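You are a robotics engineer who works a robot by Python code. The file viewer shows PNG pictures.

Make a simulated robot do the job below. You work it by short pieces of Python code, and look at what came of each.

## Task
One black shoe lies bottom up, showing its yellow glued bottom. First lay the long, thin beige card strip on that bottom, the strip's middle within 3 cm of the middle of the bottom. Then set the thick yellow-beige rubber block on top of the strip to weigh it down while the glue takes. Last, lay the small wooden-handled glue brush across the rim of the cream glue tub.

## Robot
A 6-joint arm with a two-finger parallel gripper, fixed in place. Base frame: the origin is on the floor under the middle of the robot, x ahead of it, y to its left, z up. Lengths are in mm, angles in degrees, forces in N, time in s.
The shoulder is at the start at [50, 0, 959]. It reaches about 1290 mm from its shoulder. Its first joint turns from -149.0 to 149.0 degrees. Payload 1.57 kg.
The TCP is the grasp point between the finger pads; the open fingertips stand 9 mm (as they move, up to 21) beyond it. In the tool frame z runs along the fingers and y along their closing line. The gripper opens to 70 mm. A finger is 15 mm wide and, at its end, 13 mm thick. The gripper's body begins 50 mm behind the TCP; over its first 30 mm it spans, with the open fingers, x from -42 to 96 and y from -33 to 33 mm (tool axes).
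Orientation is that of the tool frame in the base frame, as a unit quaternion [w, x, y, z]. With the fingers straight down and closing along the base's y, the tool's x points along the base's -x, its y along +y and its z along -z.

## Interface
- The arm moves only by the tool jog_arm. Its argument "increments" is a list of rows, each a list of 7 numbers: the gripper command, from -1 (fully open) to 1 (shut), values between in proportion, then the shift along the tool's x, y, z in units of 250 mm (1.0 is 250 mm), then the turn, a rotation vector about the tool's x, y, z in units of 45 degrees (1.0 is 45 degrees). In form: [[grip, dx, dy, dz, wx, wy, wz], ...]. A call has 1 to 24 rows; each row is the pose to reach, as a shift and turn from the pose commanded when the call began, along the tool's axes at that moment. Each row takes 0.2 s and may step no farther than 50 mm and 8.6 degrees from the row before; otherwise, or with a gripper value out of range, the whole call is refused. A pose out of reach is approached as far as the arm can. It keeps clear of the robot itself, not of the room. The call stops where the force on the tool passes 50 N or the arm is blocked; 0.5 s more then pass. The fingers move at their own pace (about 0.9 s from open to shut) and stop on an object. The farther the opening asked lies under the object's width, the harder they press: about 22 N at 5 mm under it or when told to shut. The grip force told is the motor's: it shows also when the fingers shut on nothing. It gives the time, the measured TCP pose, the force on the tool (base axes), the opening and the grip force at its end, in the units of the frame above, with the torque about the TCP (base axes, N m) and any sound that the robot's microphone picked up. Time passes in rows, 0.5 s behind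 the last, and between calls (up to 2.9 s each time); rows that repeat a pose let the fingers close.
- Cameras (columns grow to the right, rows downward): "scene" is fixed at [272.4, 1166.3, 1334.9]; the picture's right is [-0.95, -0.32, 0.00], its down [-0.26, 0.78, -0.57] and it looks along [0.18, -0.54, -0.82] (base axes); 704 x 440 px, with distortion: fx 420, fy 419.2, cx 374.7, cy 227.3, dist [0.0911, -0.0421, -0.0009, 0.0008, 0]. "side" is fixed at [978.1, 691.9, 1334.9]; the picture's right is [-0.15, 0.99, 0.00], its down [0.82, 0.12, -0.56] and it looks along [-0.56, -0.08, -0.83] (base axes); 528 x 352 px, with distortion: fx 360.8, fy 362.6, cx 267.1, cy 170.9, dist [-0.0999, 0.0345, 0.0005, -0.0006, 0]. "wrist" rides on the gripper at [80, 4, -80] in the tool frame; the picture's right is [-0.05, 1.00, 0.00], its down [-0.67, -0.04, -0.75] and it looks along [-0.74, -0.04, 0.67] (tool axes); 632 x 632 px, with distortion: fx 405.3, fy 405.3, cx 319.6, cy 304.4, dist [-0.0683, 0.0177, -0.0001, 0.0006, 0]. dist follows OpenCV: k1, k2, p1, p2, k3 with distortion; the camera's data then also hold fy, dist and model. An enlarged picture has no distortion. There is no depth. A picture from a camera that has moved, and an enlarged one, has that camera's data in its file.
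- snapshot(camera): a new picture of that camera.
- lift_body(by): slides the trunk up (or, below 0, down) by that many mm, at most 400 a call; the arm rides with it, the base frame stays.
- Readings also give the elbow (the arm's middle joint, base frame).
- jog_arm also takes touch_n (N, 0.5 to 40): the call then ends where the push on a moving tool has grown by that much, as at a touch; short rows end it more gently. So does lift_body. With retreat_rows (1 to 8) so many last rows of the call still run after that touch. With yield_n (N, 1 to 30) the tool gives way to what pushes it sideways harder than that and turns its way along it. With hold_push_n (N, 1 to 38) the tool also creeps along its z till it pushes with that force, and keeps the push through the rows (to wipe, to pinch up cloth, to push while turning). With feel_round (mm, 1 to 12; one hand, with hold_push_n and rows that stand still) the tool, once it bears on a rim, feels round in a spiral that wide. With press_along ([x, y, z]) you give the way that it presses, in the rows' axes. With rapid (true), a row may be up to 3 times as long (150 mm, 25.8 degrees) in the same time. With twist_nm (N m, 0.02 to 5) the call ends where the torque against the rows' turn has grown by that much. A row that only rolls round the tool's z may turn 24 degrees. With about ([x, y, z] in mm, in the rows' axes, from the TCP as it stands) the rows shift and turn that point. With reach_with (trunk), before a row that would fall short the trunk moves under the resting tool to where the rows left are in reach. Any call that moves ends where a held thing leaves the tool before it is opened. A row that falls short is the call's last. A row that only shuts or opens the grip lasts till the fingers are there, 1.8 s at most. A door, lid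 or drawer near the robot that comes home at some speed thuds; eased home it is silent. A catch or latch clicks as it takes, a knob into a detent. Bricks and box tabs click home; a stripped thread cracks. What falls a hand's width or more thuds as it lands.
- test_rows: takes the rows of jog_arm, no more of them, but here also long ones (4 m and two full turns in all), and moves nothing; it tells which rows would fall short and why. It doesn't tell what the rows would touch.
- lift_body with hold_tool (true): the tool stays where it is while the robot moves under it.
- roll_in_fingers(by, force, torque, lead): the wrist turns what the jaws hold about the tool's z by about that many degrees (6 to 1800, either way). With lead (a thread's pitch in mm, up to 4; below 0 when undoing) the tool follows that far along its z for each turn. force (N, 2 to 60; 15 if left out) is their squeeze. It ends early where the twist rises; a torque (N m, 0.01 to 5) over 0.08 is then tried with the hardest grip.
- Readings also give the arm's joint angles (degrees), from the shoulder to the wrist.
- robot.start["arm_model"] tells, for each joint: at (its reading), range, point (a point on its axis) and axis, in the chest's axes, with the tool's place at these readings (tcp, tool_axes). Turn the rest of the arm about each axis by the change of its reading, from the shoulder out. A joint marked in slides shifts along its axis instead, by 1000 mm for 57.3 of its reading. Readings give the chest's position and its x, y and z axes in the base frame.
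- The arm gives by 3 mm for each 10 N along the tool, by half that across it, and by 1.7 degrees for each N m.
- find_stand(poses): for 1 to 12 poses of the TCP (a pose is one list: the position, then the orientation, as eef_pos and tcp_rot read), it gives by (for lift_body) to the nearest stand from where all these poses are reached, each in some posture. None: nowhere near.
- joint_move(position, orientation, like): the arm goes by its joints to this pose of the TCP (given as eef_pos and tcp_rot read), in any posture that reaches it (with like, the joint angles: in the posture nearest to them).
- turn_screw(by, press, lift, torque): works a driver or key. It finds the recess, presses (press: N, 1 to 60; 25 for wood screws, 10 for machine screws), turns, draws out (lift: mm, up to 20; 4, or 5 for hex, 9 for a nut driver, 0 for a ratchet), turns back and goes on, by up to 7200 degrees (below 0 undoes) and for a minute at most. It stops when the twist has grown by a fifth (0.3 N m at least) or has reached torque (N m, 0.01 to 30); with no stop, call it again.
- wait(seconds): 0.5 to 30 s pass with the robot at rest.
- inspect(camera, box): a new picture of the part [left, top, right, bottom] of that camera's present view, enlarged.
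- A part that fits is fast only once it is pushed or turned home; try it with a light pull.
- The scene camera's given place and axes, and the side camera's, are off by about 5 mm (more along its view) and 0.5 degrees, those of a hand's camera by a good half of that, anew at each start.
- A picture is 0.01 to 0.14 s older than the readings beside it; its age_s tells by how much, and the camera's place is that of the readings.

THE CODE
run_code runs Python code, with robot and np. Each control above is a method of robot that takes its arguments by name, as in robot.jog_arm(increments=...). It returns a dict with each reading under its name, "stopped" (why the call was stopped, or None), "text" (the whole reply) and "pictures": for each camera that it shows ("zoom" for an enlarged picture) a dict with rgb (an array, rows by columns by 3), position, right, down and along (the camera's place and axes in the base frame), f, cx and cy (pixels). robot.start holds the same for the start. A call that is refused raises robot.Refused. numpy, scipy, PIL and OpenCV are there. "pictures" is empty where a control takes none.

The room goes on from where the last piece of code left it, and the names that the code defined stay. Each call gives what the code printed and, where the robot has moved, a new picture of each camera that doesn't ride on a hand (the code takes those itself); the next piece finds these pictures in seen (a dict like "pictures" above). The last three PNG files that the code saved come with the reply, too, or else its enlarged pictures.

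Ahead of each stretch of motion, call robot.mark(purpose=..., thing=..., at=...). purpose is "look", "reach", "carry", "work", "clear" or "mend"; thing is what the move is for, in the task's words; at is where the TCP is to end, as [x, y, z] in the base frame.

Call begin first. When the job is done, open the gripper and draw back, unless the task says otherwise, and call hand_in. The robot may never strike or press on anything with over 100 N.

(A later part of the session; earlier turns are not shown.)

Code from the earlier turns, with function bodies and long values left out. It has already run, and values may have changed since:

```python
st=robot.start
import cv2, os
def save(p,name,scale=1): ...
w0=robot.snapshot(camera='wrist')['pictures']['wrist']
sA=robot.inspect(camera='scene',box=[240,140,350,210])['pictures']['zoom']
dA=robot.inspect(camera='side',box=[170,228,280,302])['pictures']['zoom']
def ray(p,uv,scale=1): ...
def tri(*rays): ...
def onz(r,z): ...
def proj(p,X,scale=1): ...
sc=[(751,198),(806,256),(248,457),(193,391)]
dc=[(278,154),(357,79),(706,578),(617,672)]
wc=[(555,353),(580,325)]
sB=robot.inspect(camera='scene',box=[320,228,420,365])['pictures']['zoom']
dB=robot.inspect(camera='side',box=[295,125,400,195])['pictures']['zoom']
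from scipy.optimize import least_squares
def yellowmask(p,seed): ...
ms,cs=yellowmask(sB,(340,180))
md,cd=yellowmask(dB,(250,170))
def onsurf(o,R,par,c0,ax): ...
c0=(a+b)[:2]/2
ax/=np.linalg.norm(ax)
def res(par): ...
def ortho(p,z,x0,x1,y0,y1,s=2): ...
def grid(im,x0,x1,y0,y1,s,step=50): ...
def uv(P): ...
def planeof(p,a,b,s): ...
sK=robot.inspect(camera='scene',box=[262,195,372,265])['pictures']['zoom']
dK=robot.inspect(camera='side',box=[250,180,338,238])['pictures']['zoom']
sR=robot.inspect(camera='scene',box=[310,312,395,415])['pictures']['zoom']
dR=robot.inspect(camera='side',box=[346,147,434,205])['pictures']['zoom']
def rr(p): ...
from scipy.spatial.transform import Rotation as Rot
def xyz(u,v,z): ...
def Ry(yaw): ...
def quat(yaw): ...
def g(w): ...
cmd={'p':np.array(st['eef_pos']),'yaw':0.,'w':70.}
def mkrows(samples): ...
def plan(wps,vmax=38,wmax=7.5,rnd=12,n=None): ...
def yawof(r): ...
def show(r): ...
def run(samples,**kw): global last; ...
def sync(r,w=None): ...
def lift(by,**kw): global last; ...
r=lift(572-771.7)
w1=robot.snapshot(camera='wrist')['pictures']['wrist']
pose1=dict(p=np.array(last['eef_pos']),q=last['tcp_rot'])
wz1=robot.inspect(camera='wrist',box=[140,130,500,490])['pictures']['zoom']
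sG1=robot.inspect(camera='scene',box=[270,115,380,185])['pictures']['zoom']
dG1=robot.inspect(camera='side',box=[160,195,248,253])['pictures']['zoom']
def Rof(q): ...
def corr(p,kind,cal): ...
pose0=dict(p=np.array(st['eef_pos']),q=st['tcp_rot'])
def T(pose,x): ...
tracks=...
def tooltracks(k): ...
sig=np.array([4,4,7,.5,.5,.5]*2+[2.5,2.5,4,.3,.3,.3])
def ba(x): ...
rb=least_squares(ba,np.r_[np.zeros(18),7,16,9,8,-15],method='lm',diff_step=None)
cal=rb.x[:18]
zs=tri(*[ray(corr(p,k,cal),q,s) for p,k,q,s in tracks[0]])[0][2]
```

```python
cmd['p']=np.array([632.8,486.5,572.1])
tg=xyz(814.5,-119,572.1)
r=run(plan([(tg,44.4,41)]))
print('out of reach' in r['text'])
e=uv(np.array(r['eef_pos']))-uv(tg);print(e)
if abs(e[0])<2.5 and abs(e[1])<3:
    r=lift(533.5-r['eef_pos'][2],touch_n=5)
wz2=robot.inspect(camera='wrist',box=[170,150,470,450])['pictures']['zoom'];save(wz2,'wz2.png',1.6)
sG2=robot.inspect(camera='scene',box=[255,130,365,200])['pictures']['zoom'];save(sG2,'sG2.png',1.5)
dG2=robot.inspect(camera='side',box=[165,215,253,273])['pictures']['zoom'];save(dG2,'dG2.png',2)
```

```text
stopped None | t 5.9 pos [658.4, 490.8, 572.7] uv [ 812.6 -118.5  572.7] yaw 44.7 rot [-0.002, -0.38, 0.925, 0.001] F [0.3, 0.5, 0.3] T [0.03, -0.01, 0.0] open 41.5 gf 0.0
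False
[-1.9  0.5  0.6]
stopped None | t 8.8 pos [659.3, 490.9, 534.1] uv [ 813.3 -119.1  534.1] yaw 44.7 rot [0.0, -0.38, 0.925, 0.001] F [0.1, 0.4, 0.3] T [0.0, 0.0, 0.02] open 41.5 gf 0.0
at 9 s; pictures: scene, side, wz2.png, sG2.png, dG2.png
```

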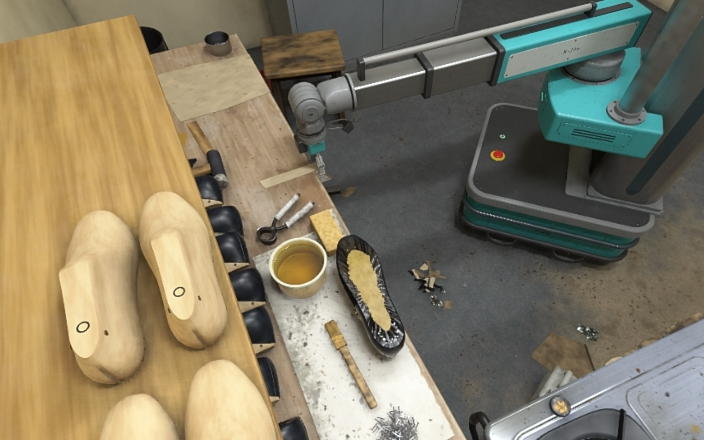

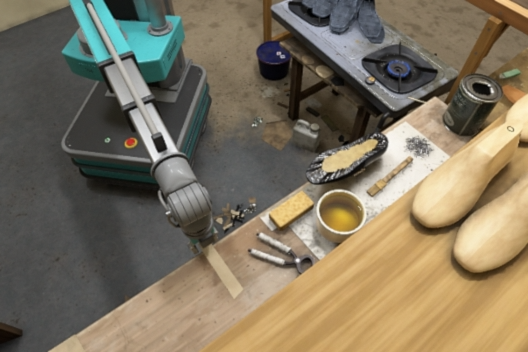

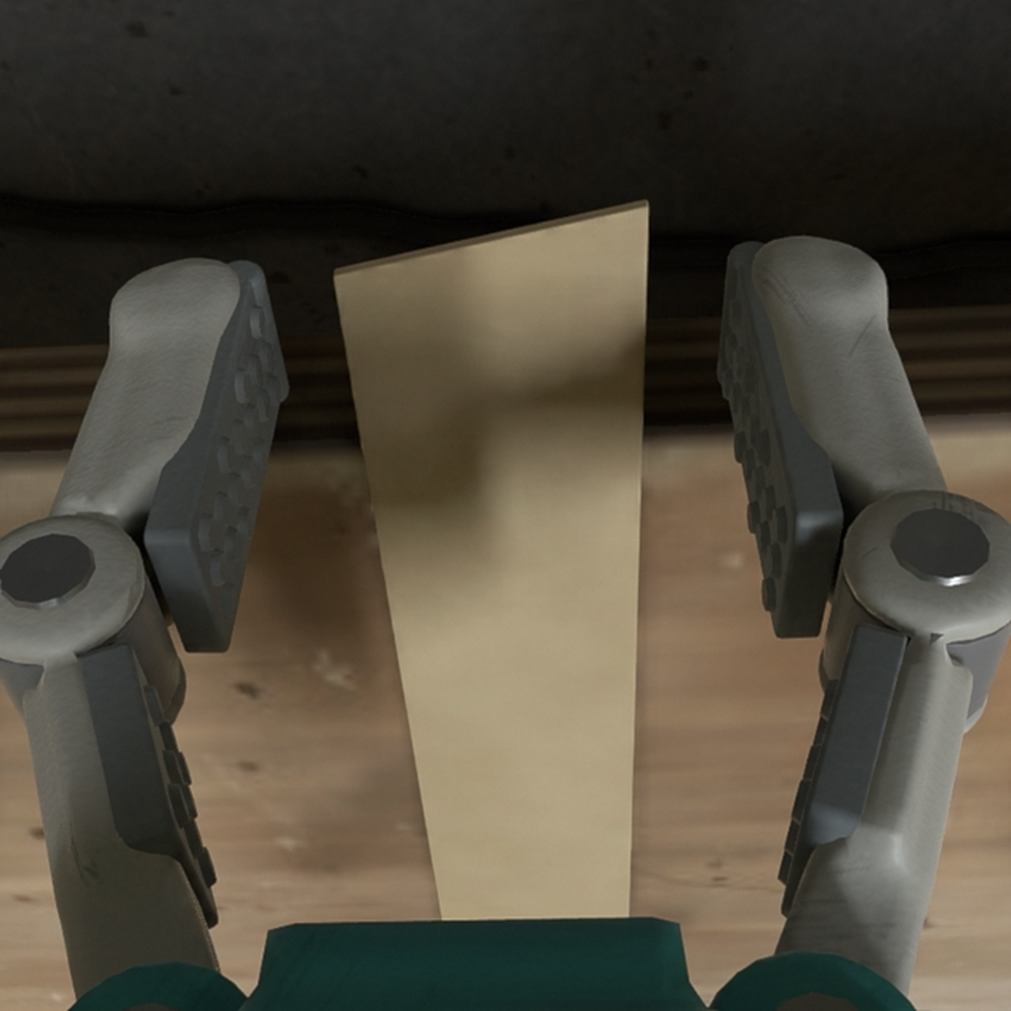

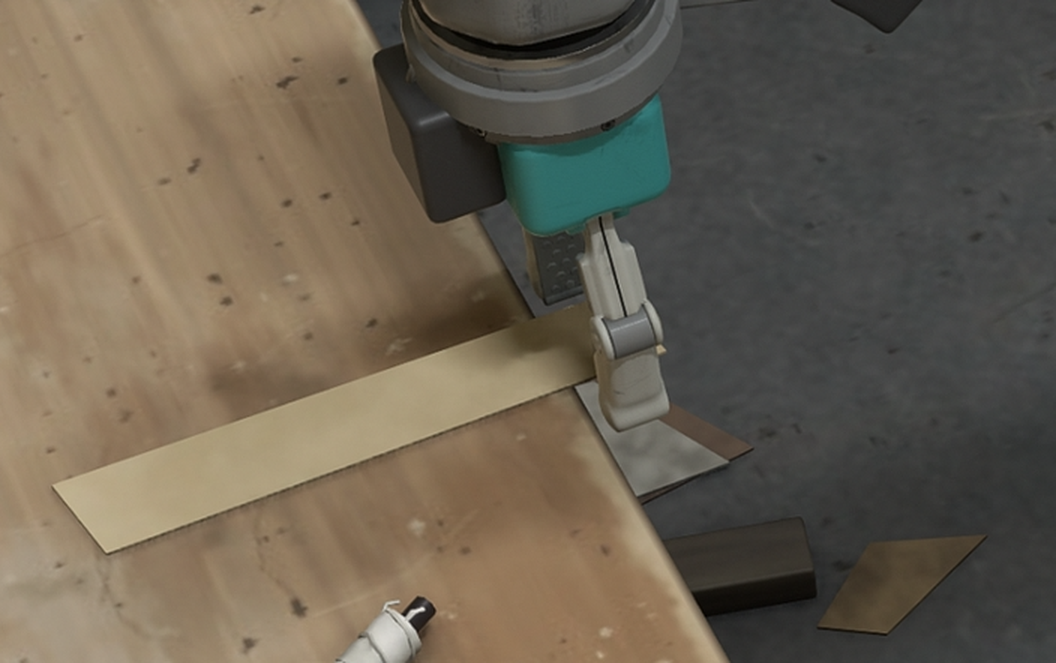

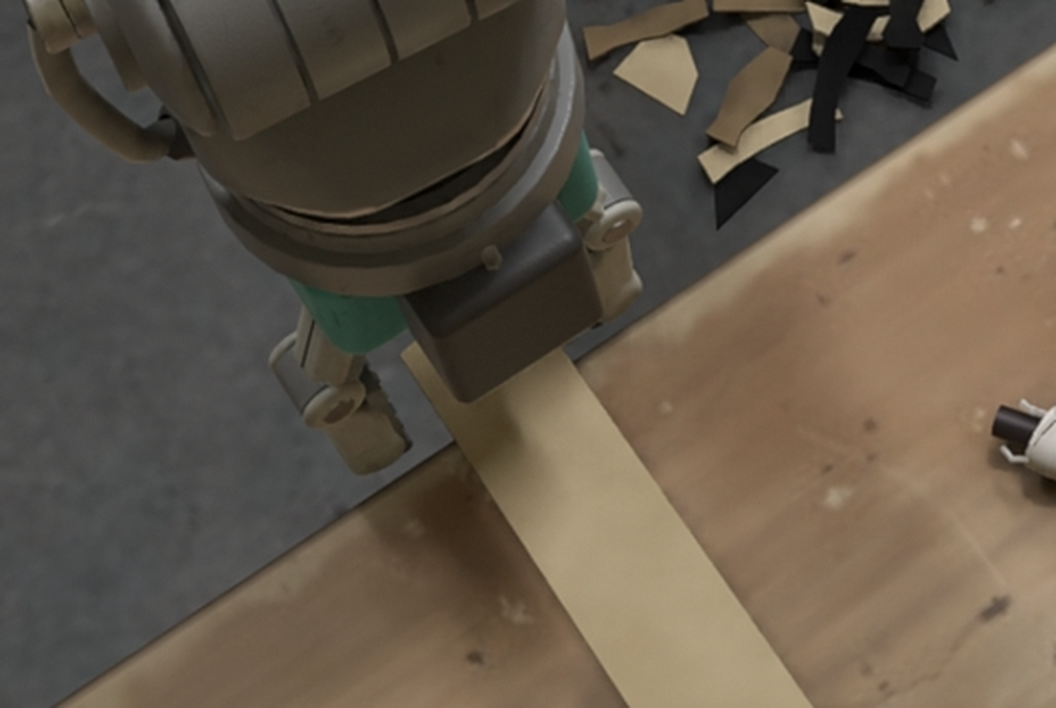

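```python
pose2=dict(p=np.array(last['eef_pos']),q=last['tcp_rot'])
def toT(pose,X): return Rof(pose['q']).T@(X-pose['p'])
W=corr(wz2,'w',cal)
for z in (516,517,518,519,520):
    a=onz(ray(W,(334,274),1.6),z);b=onz(ray(W,(649,206),1.6),z);print(z,uv(a),uv(b),np.linalg.norm(a-b))
def ony(pose,r,y):
    o=toT(pose,r[0]);d=Rof(pose['q']).T@r[1];return o+d*(y-o[1])/d[1]
def onx(pose,r,x):
    o=toT(pose,r[0]);d=Rof(pose['q']).T@r[1];return o+d*(x-o[0])/d[0]
for q,x in [((260,264),7.7),((289,392),-7.7),((730,248),7.7),((717,376),-7.7)]:
    print(onx(pose2,ray(W,q,1.6),x))
print('scene tip',ony(pose2,ray(corr(sG2,'s',cal),(546,306),1.5),-20.75))
print(toT(pose2,tri(ray(corr(sG2,'s',cal),(546,306),1.5),ray(corr(dG2,'d',cal),(411,448),2),ray(W,(289,392),1.6))[0]))
print(toT(pose2,tri(ray(corr(sA,'s',cal),sc[0],1.5),ray(corr(dG2,'d',cal),(401,356),2),ray(W,(334,274),1.6))[0]))
```

```text
516 [ 806.2 -134.5  516. ] [ 800.6 -106.8  516. ] 28.26591713302076
517 [ 805.4 -134.3  517. ] [ 799.9 -106.9  517. ] 27.971490934437753
518 [ 804.7 -134.1  518. ] [ 799.2 -106.9  518. ] 27.677064735854653
519 [ 803.9 -133.9  519. ] [ 798.5 -107.   519. ] 27.38263853727146
520 [ 803.2 -133.7  520. ] [ 797.8 -107.1  520. ] 27.088212338688326
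[  7.7 -22.1  19.1]
[ -7.7 -22.2  19.2]
[ 7.7 19.4 18.6]
[-7.7 19.3 19.2]
scene tip [ -8.1 -20.8  20.7]
[ -8.3 -21.7  20.6]
[  8.6 -14.1  16.5]
at 9 s; pictures: none, as the robot has not moved
```

```python
def grip(w,n=1):
    return run([(cmd['p'].copy(),cmd['yaw'],w)]*n)
r=grip(24)
wz3=robot.inspect(camera='wrist',box=[170,150,470,450])['pictures']['zoom'];save(wz3,'wz3.png',1.3)
sG3=robot.inspect(camera='scene',box=[255,130,365,200])['pictures']['zoom'];save(sG3,'sG3.png',1.5)
```

```text
stopped None | t 9.8 pos [659.9, 491.6, 533.3] uv [ 814.2 -119.   533.3] yaw 44.6 rot [0.002, -0.379, 0.925, 0.001] F [0.0, 0.6, 0.6] T [0.02, 0.02, -0.01] open 27.4 gf 12.0
at 10 s; pictures: scene, side, wz3.png, sG3.png
```

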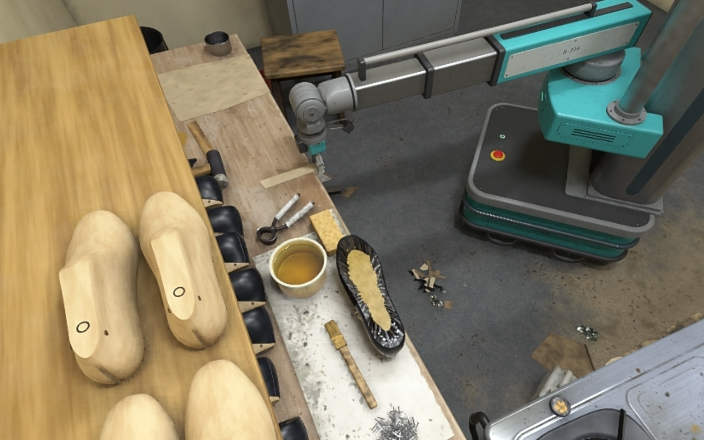

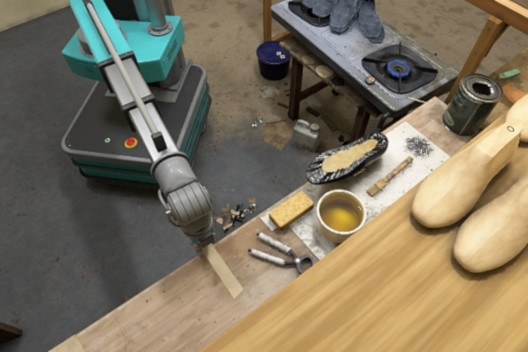

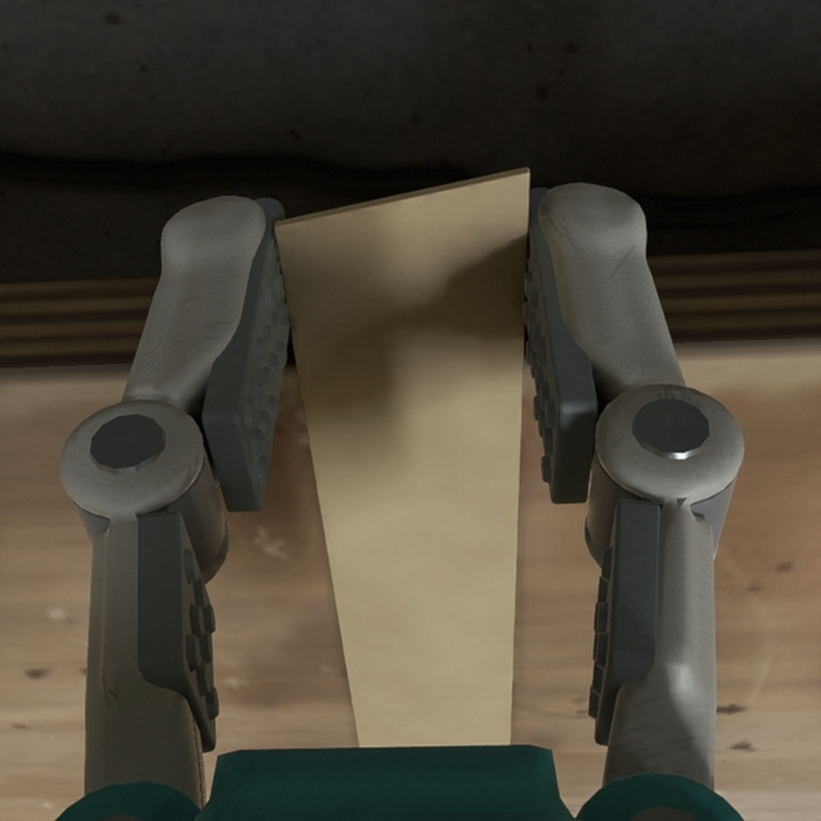

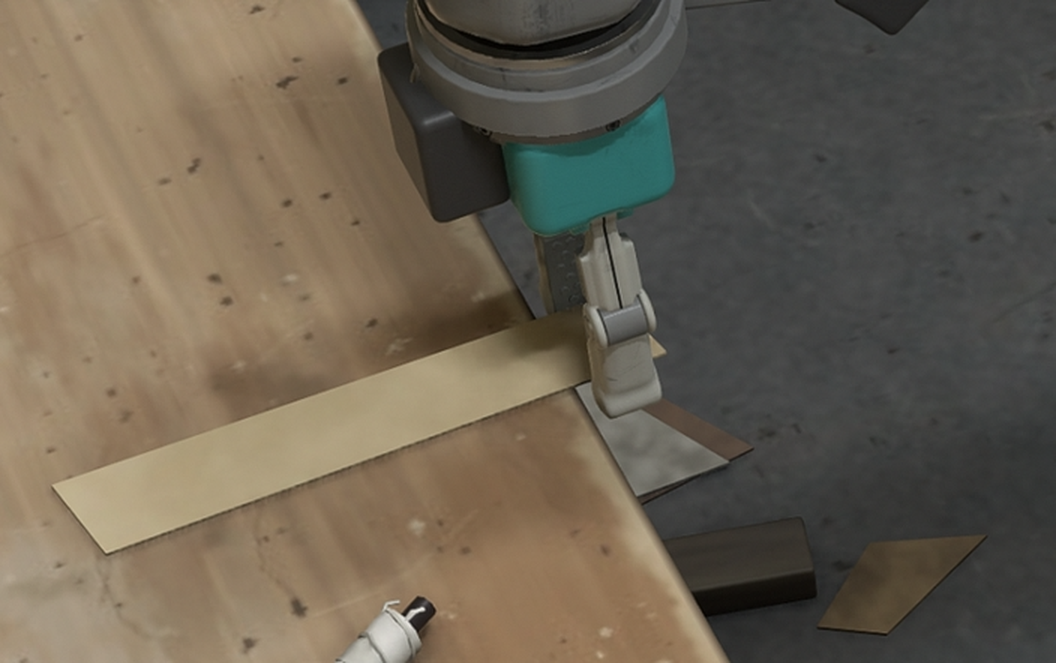

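```python
sBc=corr(sB,'s',cal);dBc=corr(dB,'d',cal)
Rs=np.array([ray(sBc,u)[1] for u in cs]);Rd=np.array([ray(dBc,u)[1] for u in cd]);os_,od=sBc['position'],dBc['position']
rsh=least_squares(res,[603,-5,-1,-2,3],loss='soft_l1');print(np.round(rsh.x,2),rsh.fun.mean())
A=onsurf(os_,Rs,rsh.x,c0,ax)
M=cv2.moments(A[:,:2].astype(np.float32));cen=np.array([M['m10']/M['m00'],M['m01']/M['m00']])
ang=np.degrees(.5*np.arctan2(2*M['mu11'],M['mu20']-M['mu02']))%180
ax2=np.array([np.cos(np.radians(ang)),np.sin(np.radians(ang))]);s=(A[:,:2]-cen)@ax2
print('centroid',cen,'ang',ang,'extent',s.min(),s.max())
toe=onz(ray(sBc,(560,50),2),600);heel=onz(ray(sBc,(850,775),2),600);print('toe,heel',toe,heel,(toe+heel)/2,np.degrees(np.arctan2(*(heel-toe)[1::-1])))
for s_ in (-80,-60,-40,-20,0,20,40,60,80): print(s_,round(np.polyval([rsh.x[4],rsh.x[3],rsh.x[1],rsh.x[0]],s_/100),1),end=' | ')
mid=cen+ax2*4
place=mid-ax2*68
print('\nmid',mid,'tcp',place)
robot.mark(purpose='carry',thing='beige card strip',at=[float(place[0]),float(place[1]),627.])
r=lift(655-last['eef_pos'][2])
pose4=dict(p=np.array(last['eef_pos']),q=last['tcp_rot'])
w4=robot.snapshot(camera='wrist')['pictures']['wrist'];save(w4,'w4.png',1.5)
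sG4=robot.inspect(camera='scene',box=[235,100,345,170])['pictures']['zoom'];save(sG4,'sG4.png',1.5)
dG4=robot.inspect(camera='side',box=[150,195,270,290])['pictures']['zoom'];save(dG4,'dG4.png',2)
```

```text
[602.5  -5.3  -1.   -2.    3.6] 0.3976051885580849
centroid [409.3 818.6] ang 129.66058358510412 extent -81.95934006192009 98.70800380623116
toe,heel [484.3 723.6 600. ] [326.9 921.3 600. ] [405.6 822.4 600. ] 128.51570098833616
-80 603.7 | -60 604.2 | -40 604.1 | -20 603.5 | 0 602.5 | 20 601.4 | 40 600.3 | 60 599.4 | 80 598.9 | 
mid [406.8 821.6] tcp [450.2 769.3]
stopped None | t 11.7 pos [660.6, 492.0, 655.6] uv [ 815.  -119.2  655.6] yaw 44.6 rot [0.002, -0.379, 0.925, 0.001] F [0.5, -0.2, -0.1] T [0.03, 0.01, 0.0] open 27.4 gf 12.2
at 12 s; pictures: scene, side, w4.png, sG4.png, dG4.png
```

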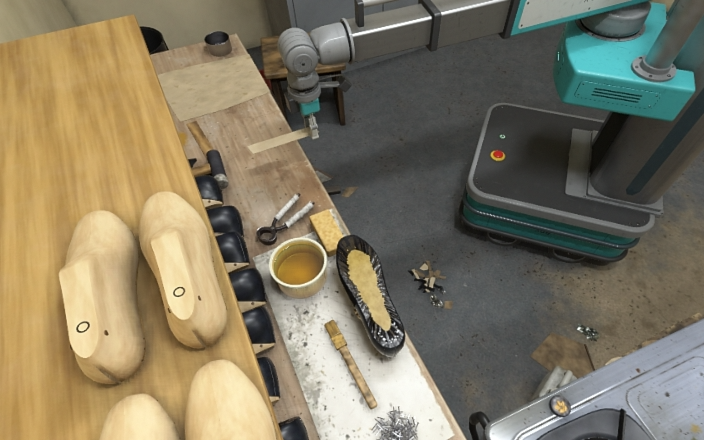

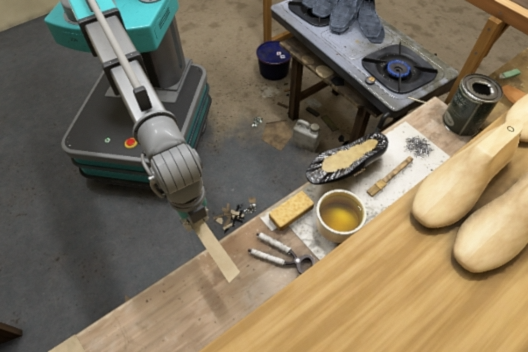

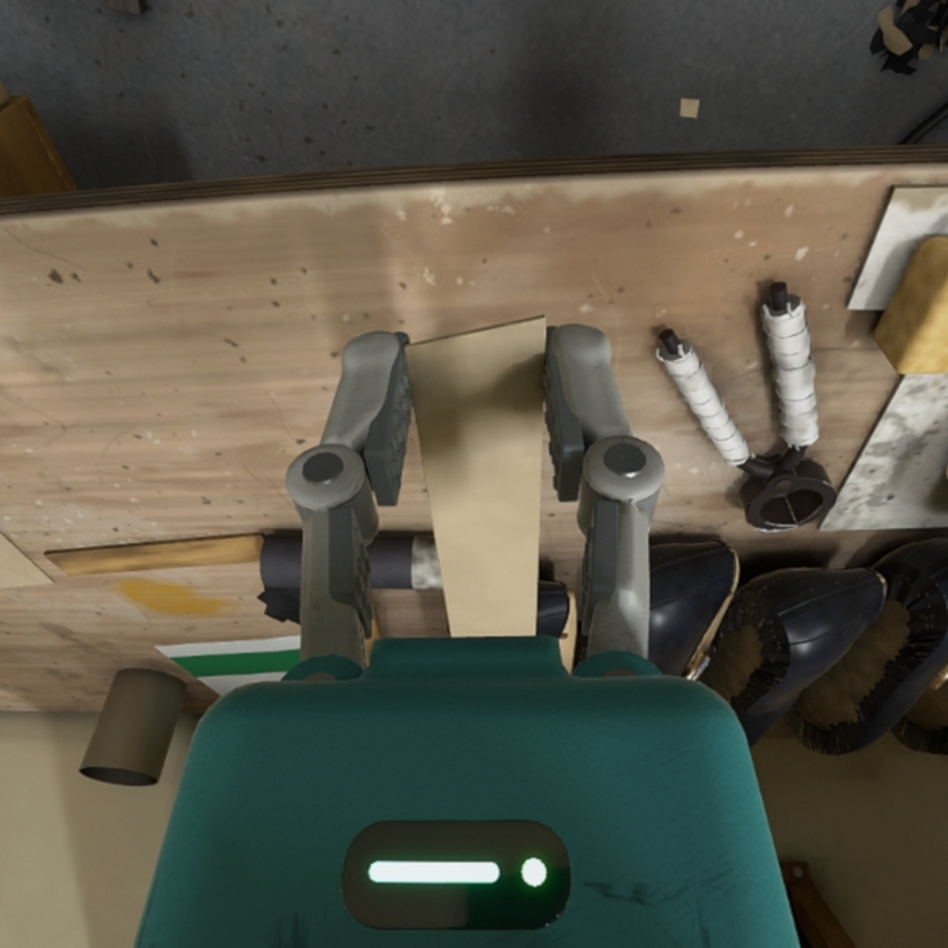

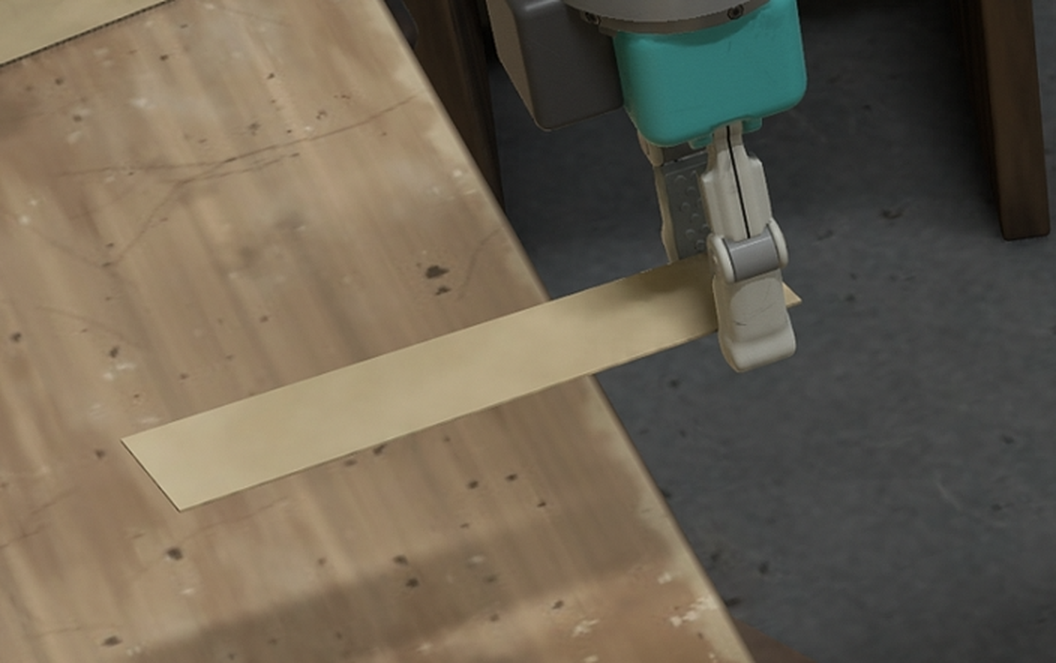

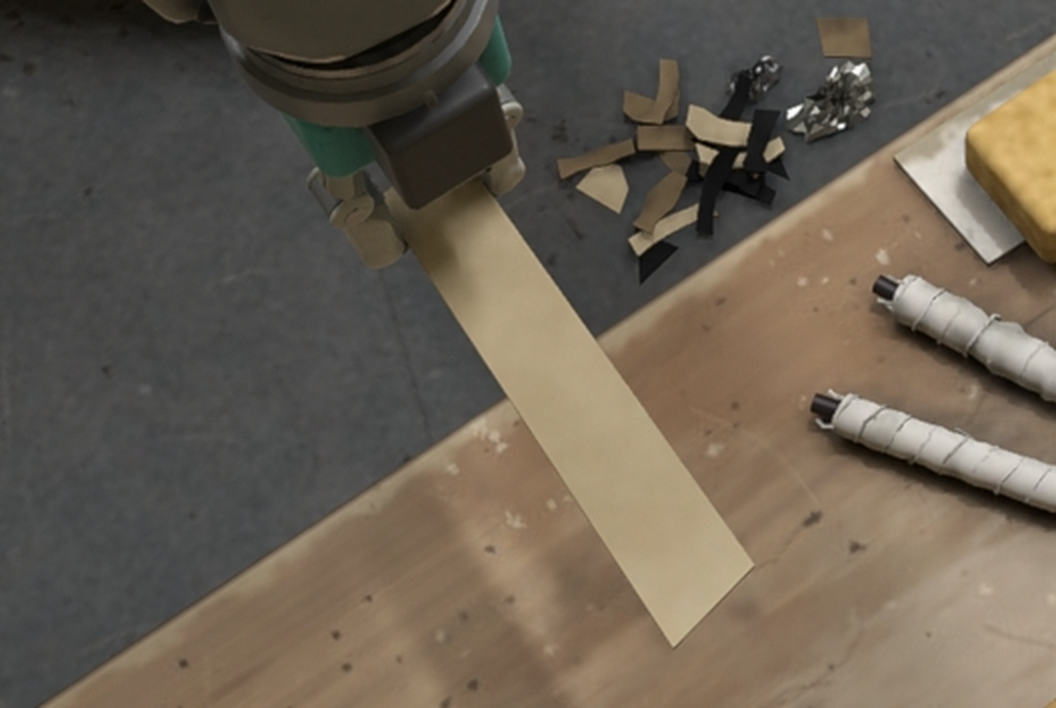

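```python
ends=[tri(ray(corr(sG4,'s',cal),a,1.5),ray(corr(dG4,'d',cal),b,2))[0] for a,b in [((121,438),(673,645)),((180,509),(753,566))]]
print(ends,[toT(pose4,e) for e in ends])
sm=plan([(np.r_[place,cmd['p'][2]],129.5,24)],vmax=34,wmax=7.5)
t=robot.test_rows(increments=mkrows(sm))['text'];print(len(sm),t)
if t.startswith('every') and min(e[2] for e in ends)>622:
    r=run(sm);print(r['text'])
    pose5=dict(p=np.array(last['eef_pos']),q=last['tcp_rot'])
    w5=robot.snapshot(camera='wrist')['pictures']['wrist'];save(w5,'w5.png',1.5)
    sG5=robot.inspect(camera='scene',box=[320,228,420,365])['pictures']['zoom'];save(sG5,'sG5.png',1.5)
    dG5=robot.inspect(camera='side',box=[295,125,400,195])['pictures']['zoom'];save(dG5,'dG5.png',2)
```

```text
[array([778.4, 587.1, 639.3]), array([754.3, 603.8, 638.4])] [array([-150.6,  -14.9,   17. ]), array([-145.1,   13.9,   17.9])]
14 every row is in reach
stopped None | t 14.9 pos [449.8, 767.6, 655.1] uv [860.8 224.7 655.1] yaw 129.3 rot [-0.002, 0.904, -0.428, 0.0] F [0.4, -0.6, -0.3] T [0.03, 0.03, -0.03] open 27.4 gf 12.1
clock: 14.9
eef_pos: [449.8, 767.6, 655.1]
tcp_rot: [-0.002, 0.904, -0.428, 0.0]
contact_force: [0.4, -0.6, -0.3]
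wrist_torque: [0.03, 0.03, -0.03]
opening: 27.4
gripper_force: 12.1
joint angles: [-62.5, 0.0, 11.0, 11.0, 0.0, -89.8, -66.8]
elbow: [404.5, 676.9, 842.3]
joints allow a turn about the tool's z of: [240.0, -100.0]
trunk travel left (down, up): [-337.0, 633.0]
chest position: [1.4, 0.5, 841.7]
chest axes: [[1.0, 0.0001, 0.0], [-0.0001, 1.0, -0.0001], [0.0, 0.0001, 1.0]]
at 15 s; pictures: scene, side, w5.png, sG5.png, dG5.png
```

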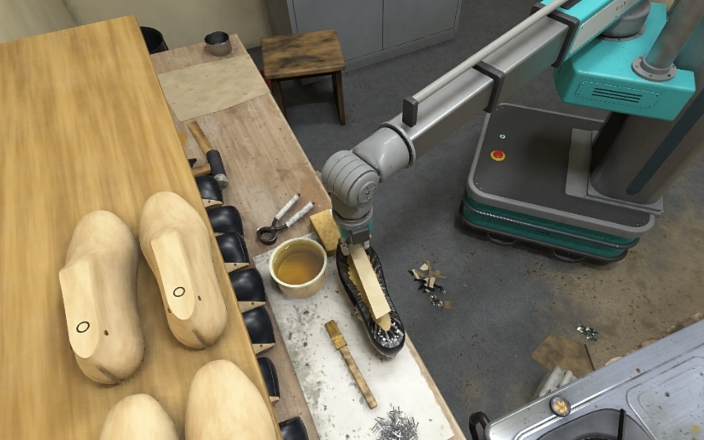

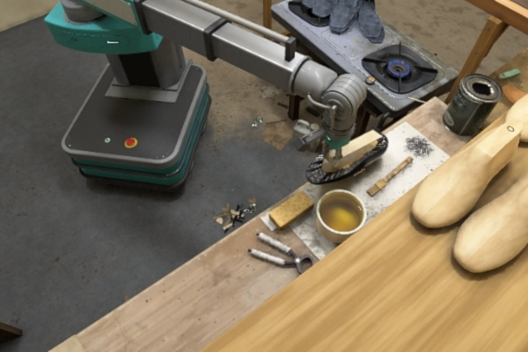

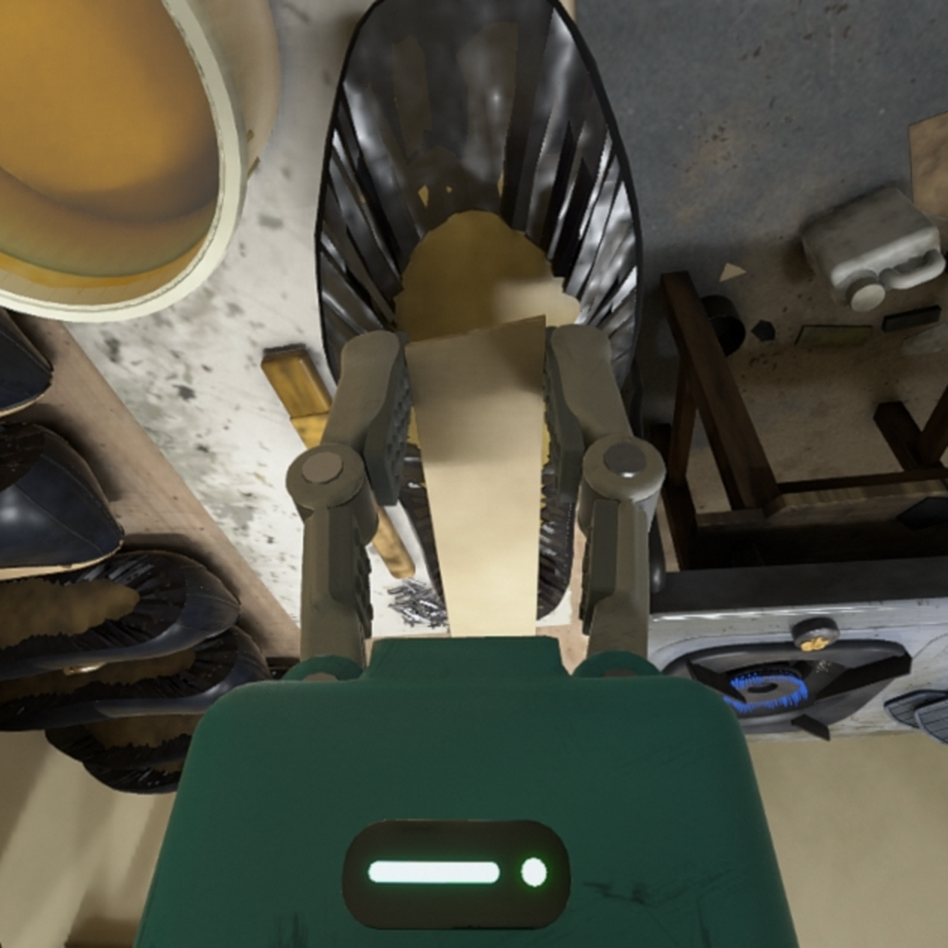

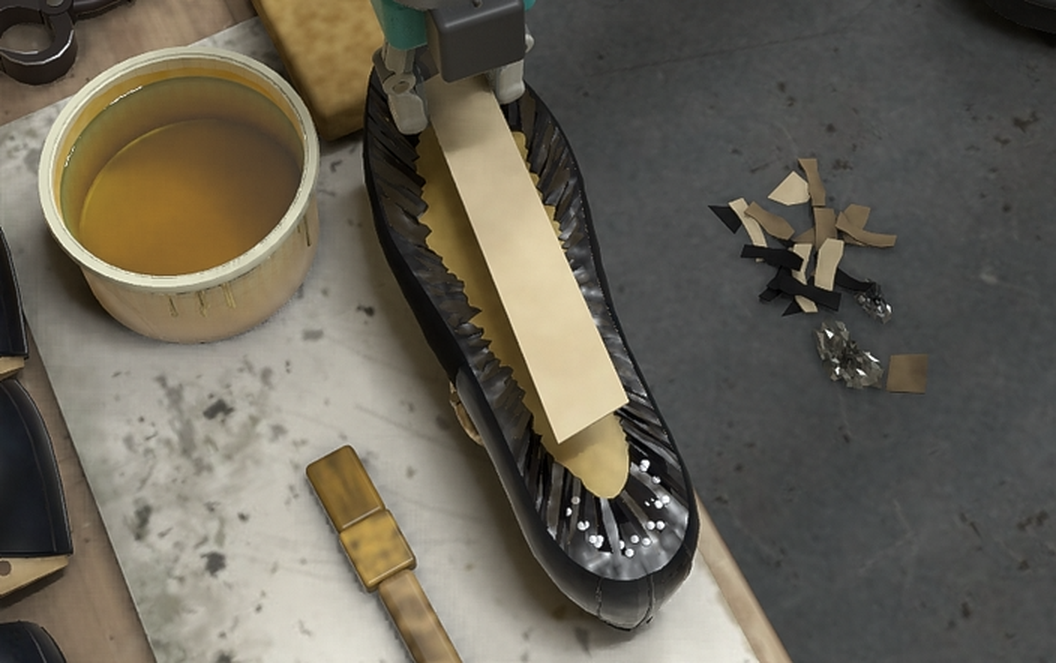

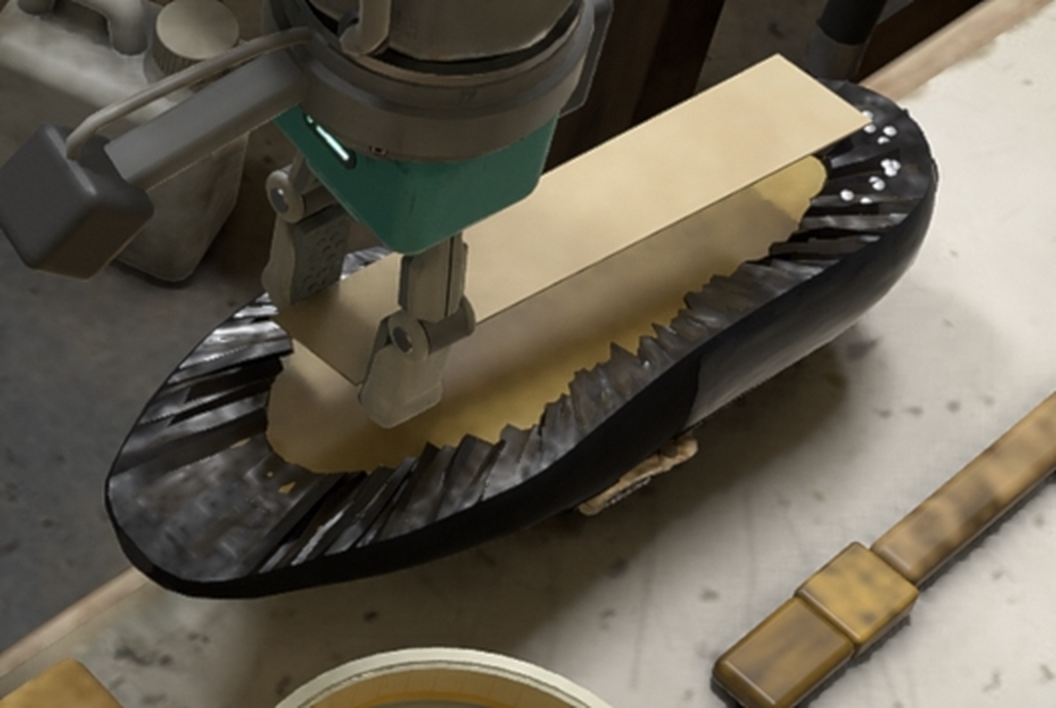

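```python
W5=corr(w5,'w',cal)
for a,b,c in [((558,146),(287,487),(424,195)),((577,139),(271,473),(446,191)),((608,131),(242,441),(501,184))]:
    print(tri(ray(sBc,a,2),ray(dBc,b,2),ray(W5,c,1.5)),tri(ray(sBc,a,2),ray(dBc,b,2))[0])
ends=[tri(ray(corr(sG5,'s',cal),a,1.5),ray(corr(dG5,'d',cal),b,2))[0] for a,b in [((558,443),(870,121)),((628,402),(777,53))]]
print(ends,[toT(pose5,e) for e in ends])
for a,b in [((790,719),(891,167)),((768,667),(847,195)),((860,620),(763,127)),((839,737),(889,130))]:
    print('nail',tri(ray(sBc,a,2),ray(dBc,b,2)))
```

```text
(array([472.1, 759. , 602.3]), array([0.5, 0.6, 0.7])) [471.8 758.5 601.7]
(array([468.1, 755. , 602. ]), array([1.2, 0.7, 1.5])) [467.4 754.2 600.9]
(array([459.3, 747.6, 600.7]), array([0.5, 1. , 0.9])) [458.9 747.2 600.3]
[array([365.5, 895. , 639.1]), array([346.3, 872.3, 639.4])] [array([-151.9,  -15.5,   16.3]), array([-146.6,   13.8,   15.9])]
nail (array([346.9, 911.3, 600.7]), array([0.4, 0.4]))
nail (array([357.5, 899.3, 600.3]), array([0.1, 0.1]))
nail (array([337. , 878. , 600.1]), array([0., 0.]))
nail (array([332.8, 911.6, 599.3]), array([0.2, 0.2]))
at 15 s; pictures: none, as the robot has not moved
```

```python
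r=lift(626-last['eef_pos'][2],touch_n=2);print(r['text'])
w6=robot.inspect(camera='wrist',box=[140,100,500,460])['pictures']['zoom'];save(w6,'w6.png',1.5)
sG6=robot.inspect(camera='scene',box=[320,228,420,365])['pictures']['zoom'];save(sG6,'sG6.png',1.5)
dG6=robot.inspect(camera='side',box=[295,125,400,195])['pictures']['zoom'];save(dG6,'dG6.png',2)
```

```text
stopped the force on the tool changed by as much as was asked; the commanded pose is now the measured one | t 17.4 pos [449.2, 767.9, 627.8] uv [860.6 225.4 627.8] yaw 129.1 rot [-0.002, 0.903, -0.43, -0.001] F [0.2, 0.3, -0.5] T [-0.01, -0.01, 0.0] open 27.4 gf 11.7
clock: 17.4
eef_pos: [449.2, 767.9, 627.8]
tcp_rot: [-0.002, 0.903, -0.43, -0.001]
contact_force: [0.2, 0.3, -0.5]
wrist_torque: [-0.01, -0.01, 0.0]
opening: 27.4
gripper_force: 11.7
joint angles: [-62.5, 0.0, 11.0, 11.0, 0.0, -89.8, -66.7]
elbow: [403.6, 676.7, 814.8]
trunk travel left (down, up): [-309.0, 661.0]
chest position: [-0.1, -1.3, 814.4]
chest axes: [[1.0, 0.0001, 0.0], [-0.0001, 1.0, -0.0001], [0.0, 0.0001, 1.0]]
stopped: the force on the tool changed by as much as was asked; the commanded pose is now the measured one
at 17 s; pictures: scene, side, w6.png, sG6.png, dG6.png
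```

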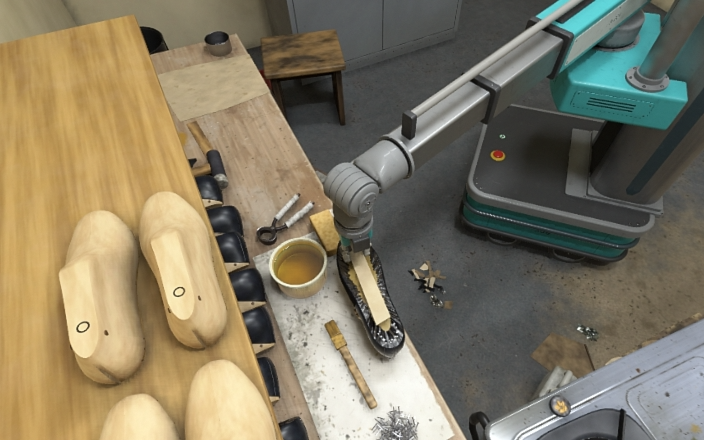

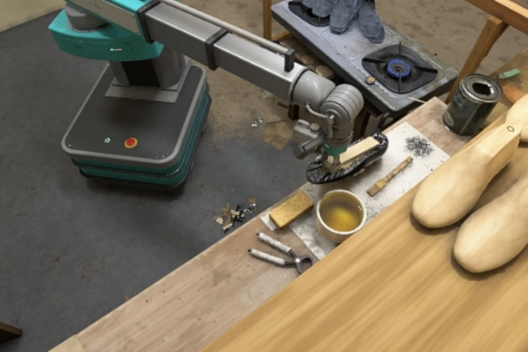

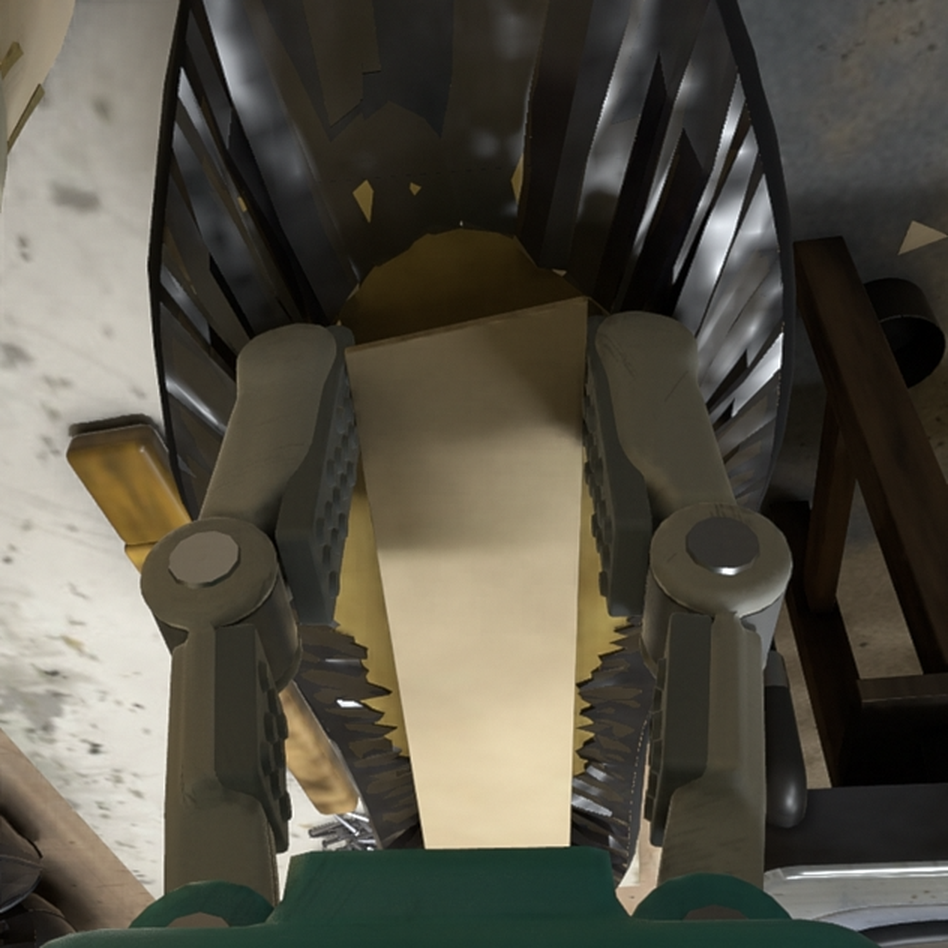

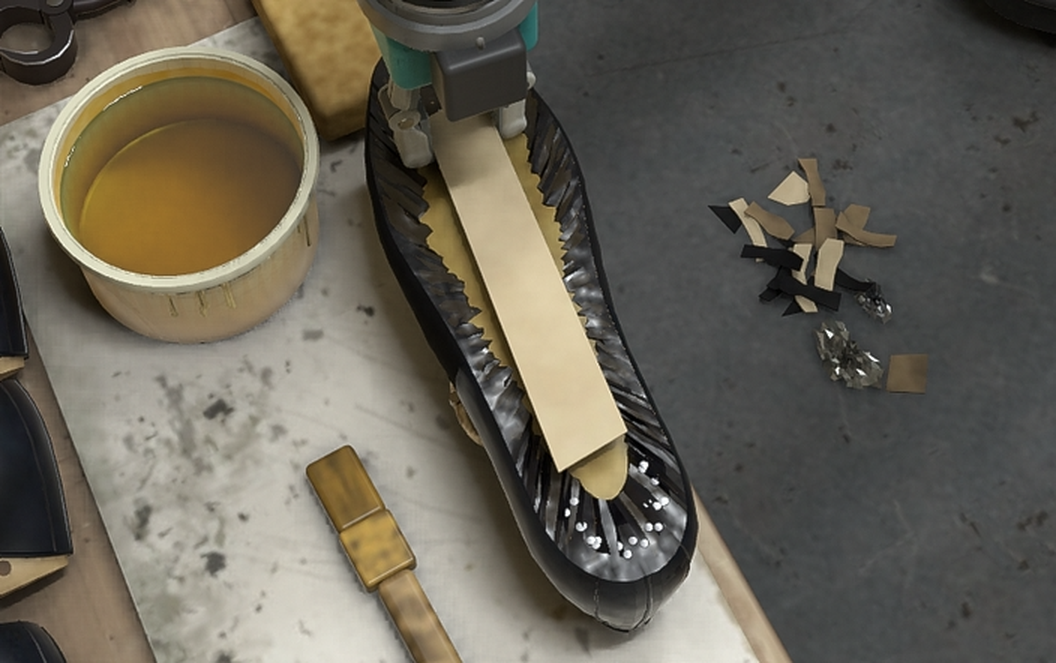

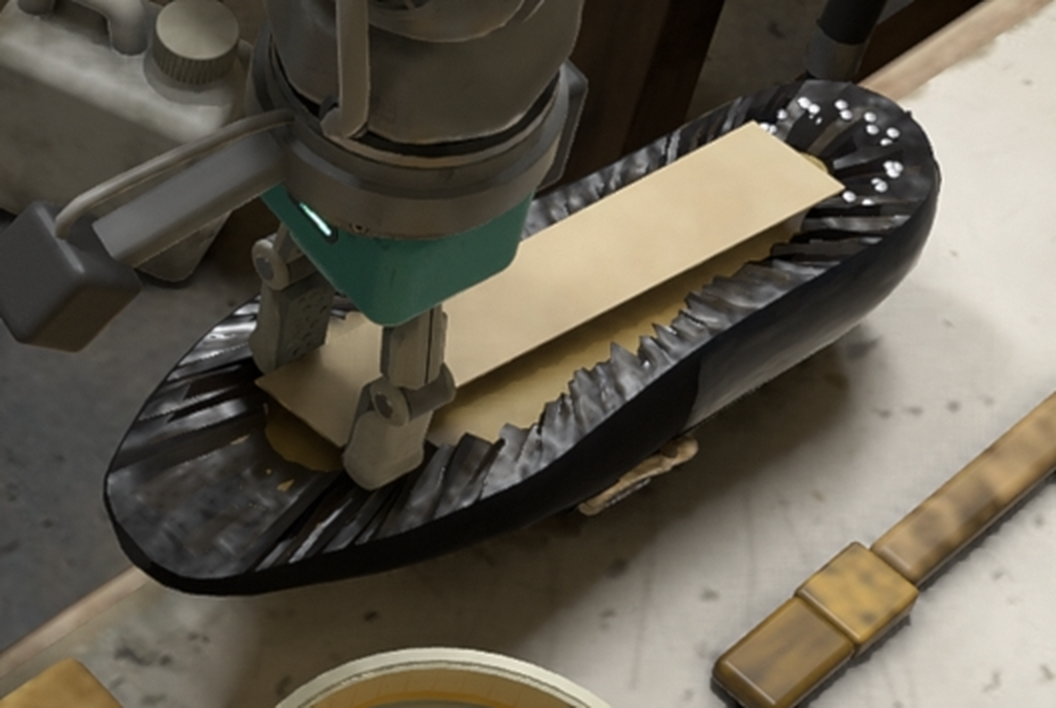

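```python
sync(last)
robot.mark(purpose='clear',thing='beige card strip',at=[float(a) for a in cmd['p']])
r=grip(70);print(r['text'])
pose7=dict(p=np.array(last['eef_pos']),q=last['tcp_rot'])
w7=robot.snapshot(camera='wrist')['pictures']['wrist'];save(w7,'w7.png',1.5)
sG7=robot.inspect(camera='scene',box=[320,228,420,365])['pictures']['zoom'];save(sG7,'sG7.png',1.5)
dG7=robot.inspect(camera='side',box=[295,125,400,195])['pictures']['zoom'];save(dG7,'dG7.png',2)
```

```text
stopped None | t 18.6 pos [449.3, 767.9, 627.8] uv [860.7 225.3 627.8] yaw 129.1 rot [-0.003, 0.903, -0.43, 0.0] F [-0.2, -1.5, 0.0] T [-0.01, 0.02, -0.01] open 70.0 gf 0.1
clock: 18.6
eef_pos: [449.3, 767.9, 627.8]
tcp_rot: [-0.003, 0.903, -0.43, 0.0]
contact_force: [-0.2, -1.5, 0.0]
mean force: [0.1, -0.11, 0.02]
wrist_torque: [-0.01, 0.02, -0.01]
opening: 70.0
gripper_force: 0.1
joint angles: [-62.5, 0.0, 11.0, 11.0, 0.0, -89.8, -66.7]
elbow: [403.6, 676.7, 814.8]
joints allow a turn about the tool's z of: [230.0, -100.0]
trunk travel left (down, up): [-309.0, 661.0]
chest position: [-0.1, -1.3, 814.4]
chest axes: [[1.0, 0.0001, 0.0], [-0.0001, 1.0, -0.0001], [0.0, 0.0001, 1.0]]
at 19 s; pictures: scene, side, w7.png, sG7.png, dG7.png
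```

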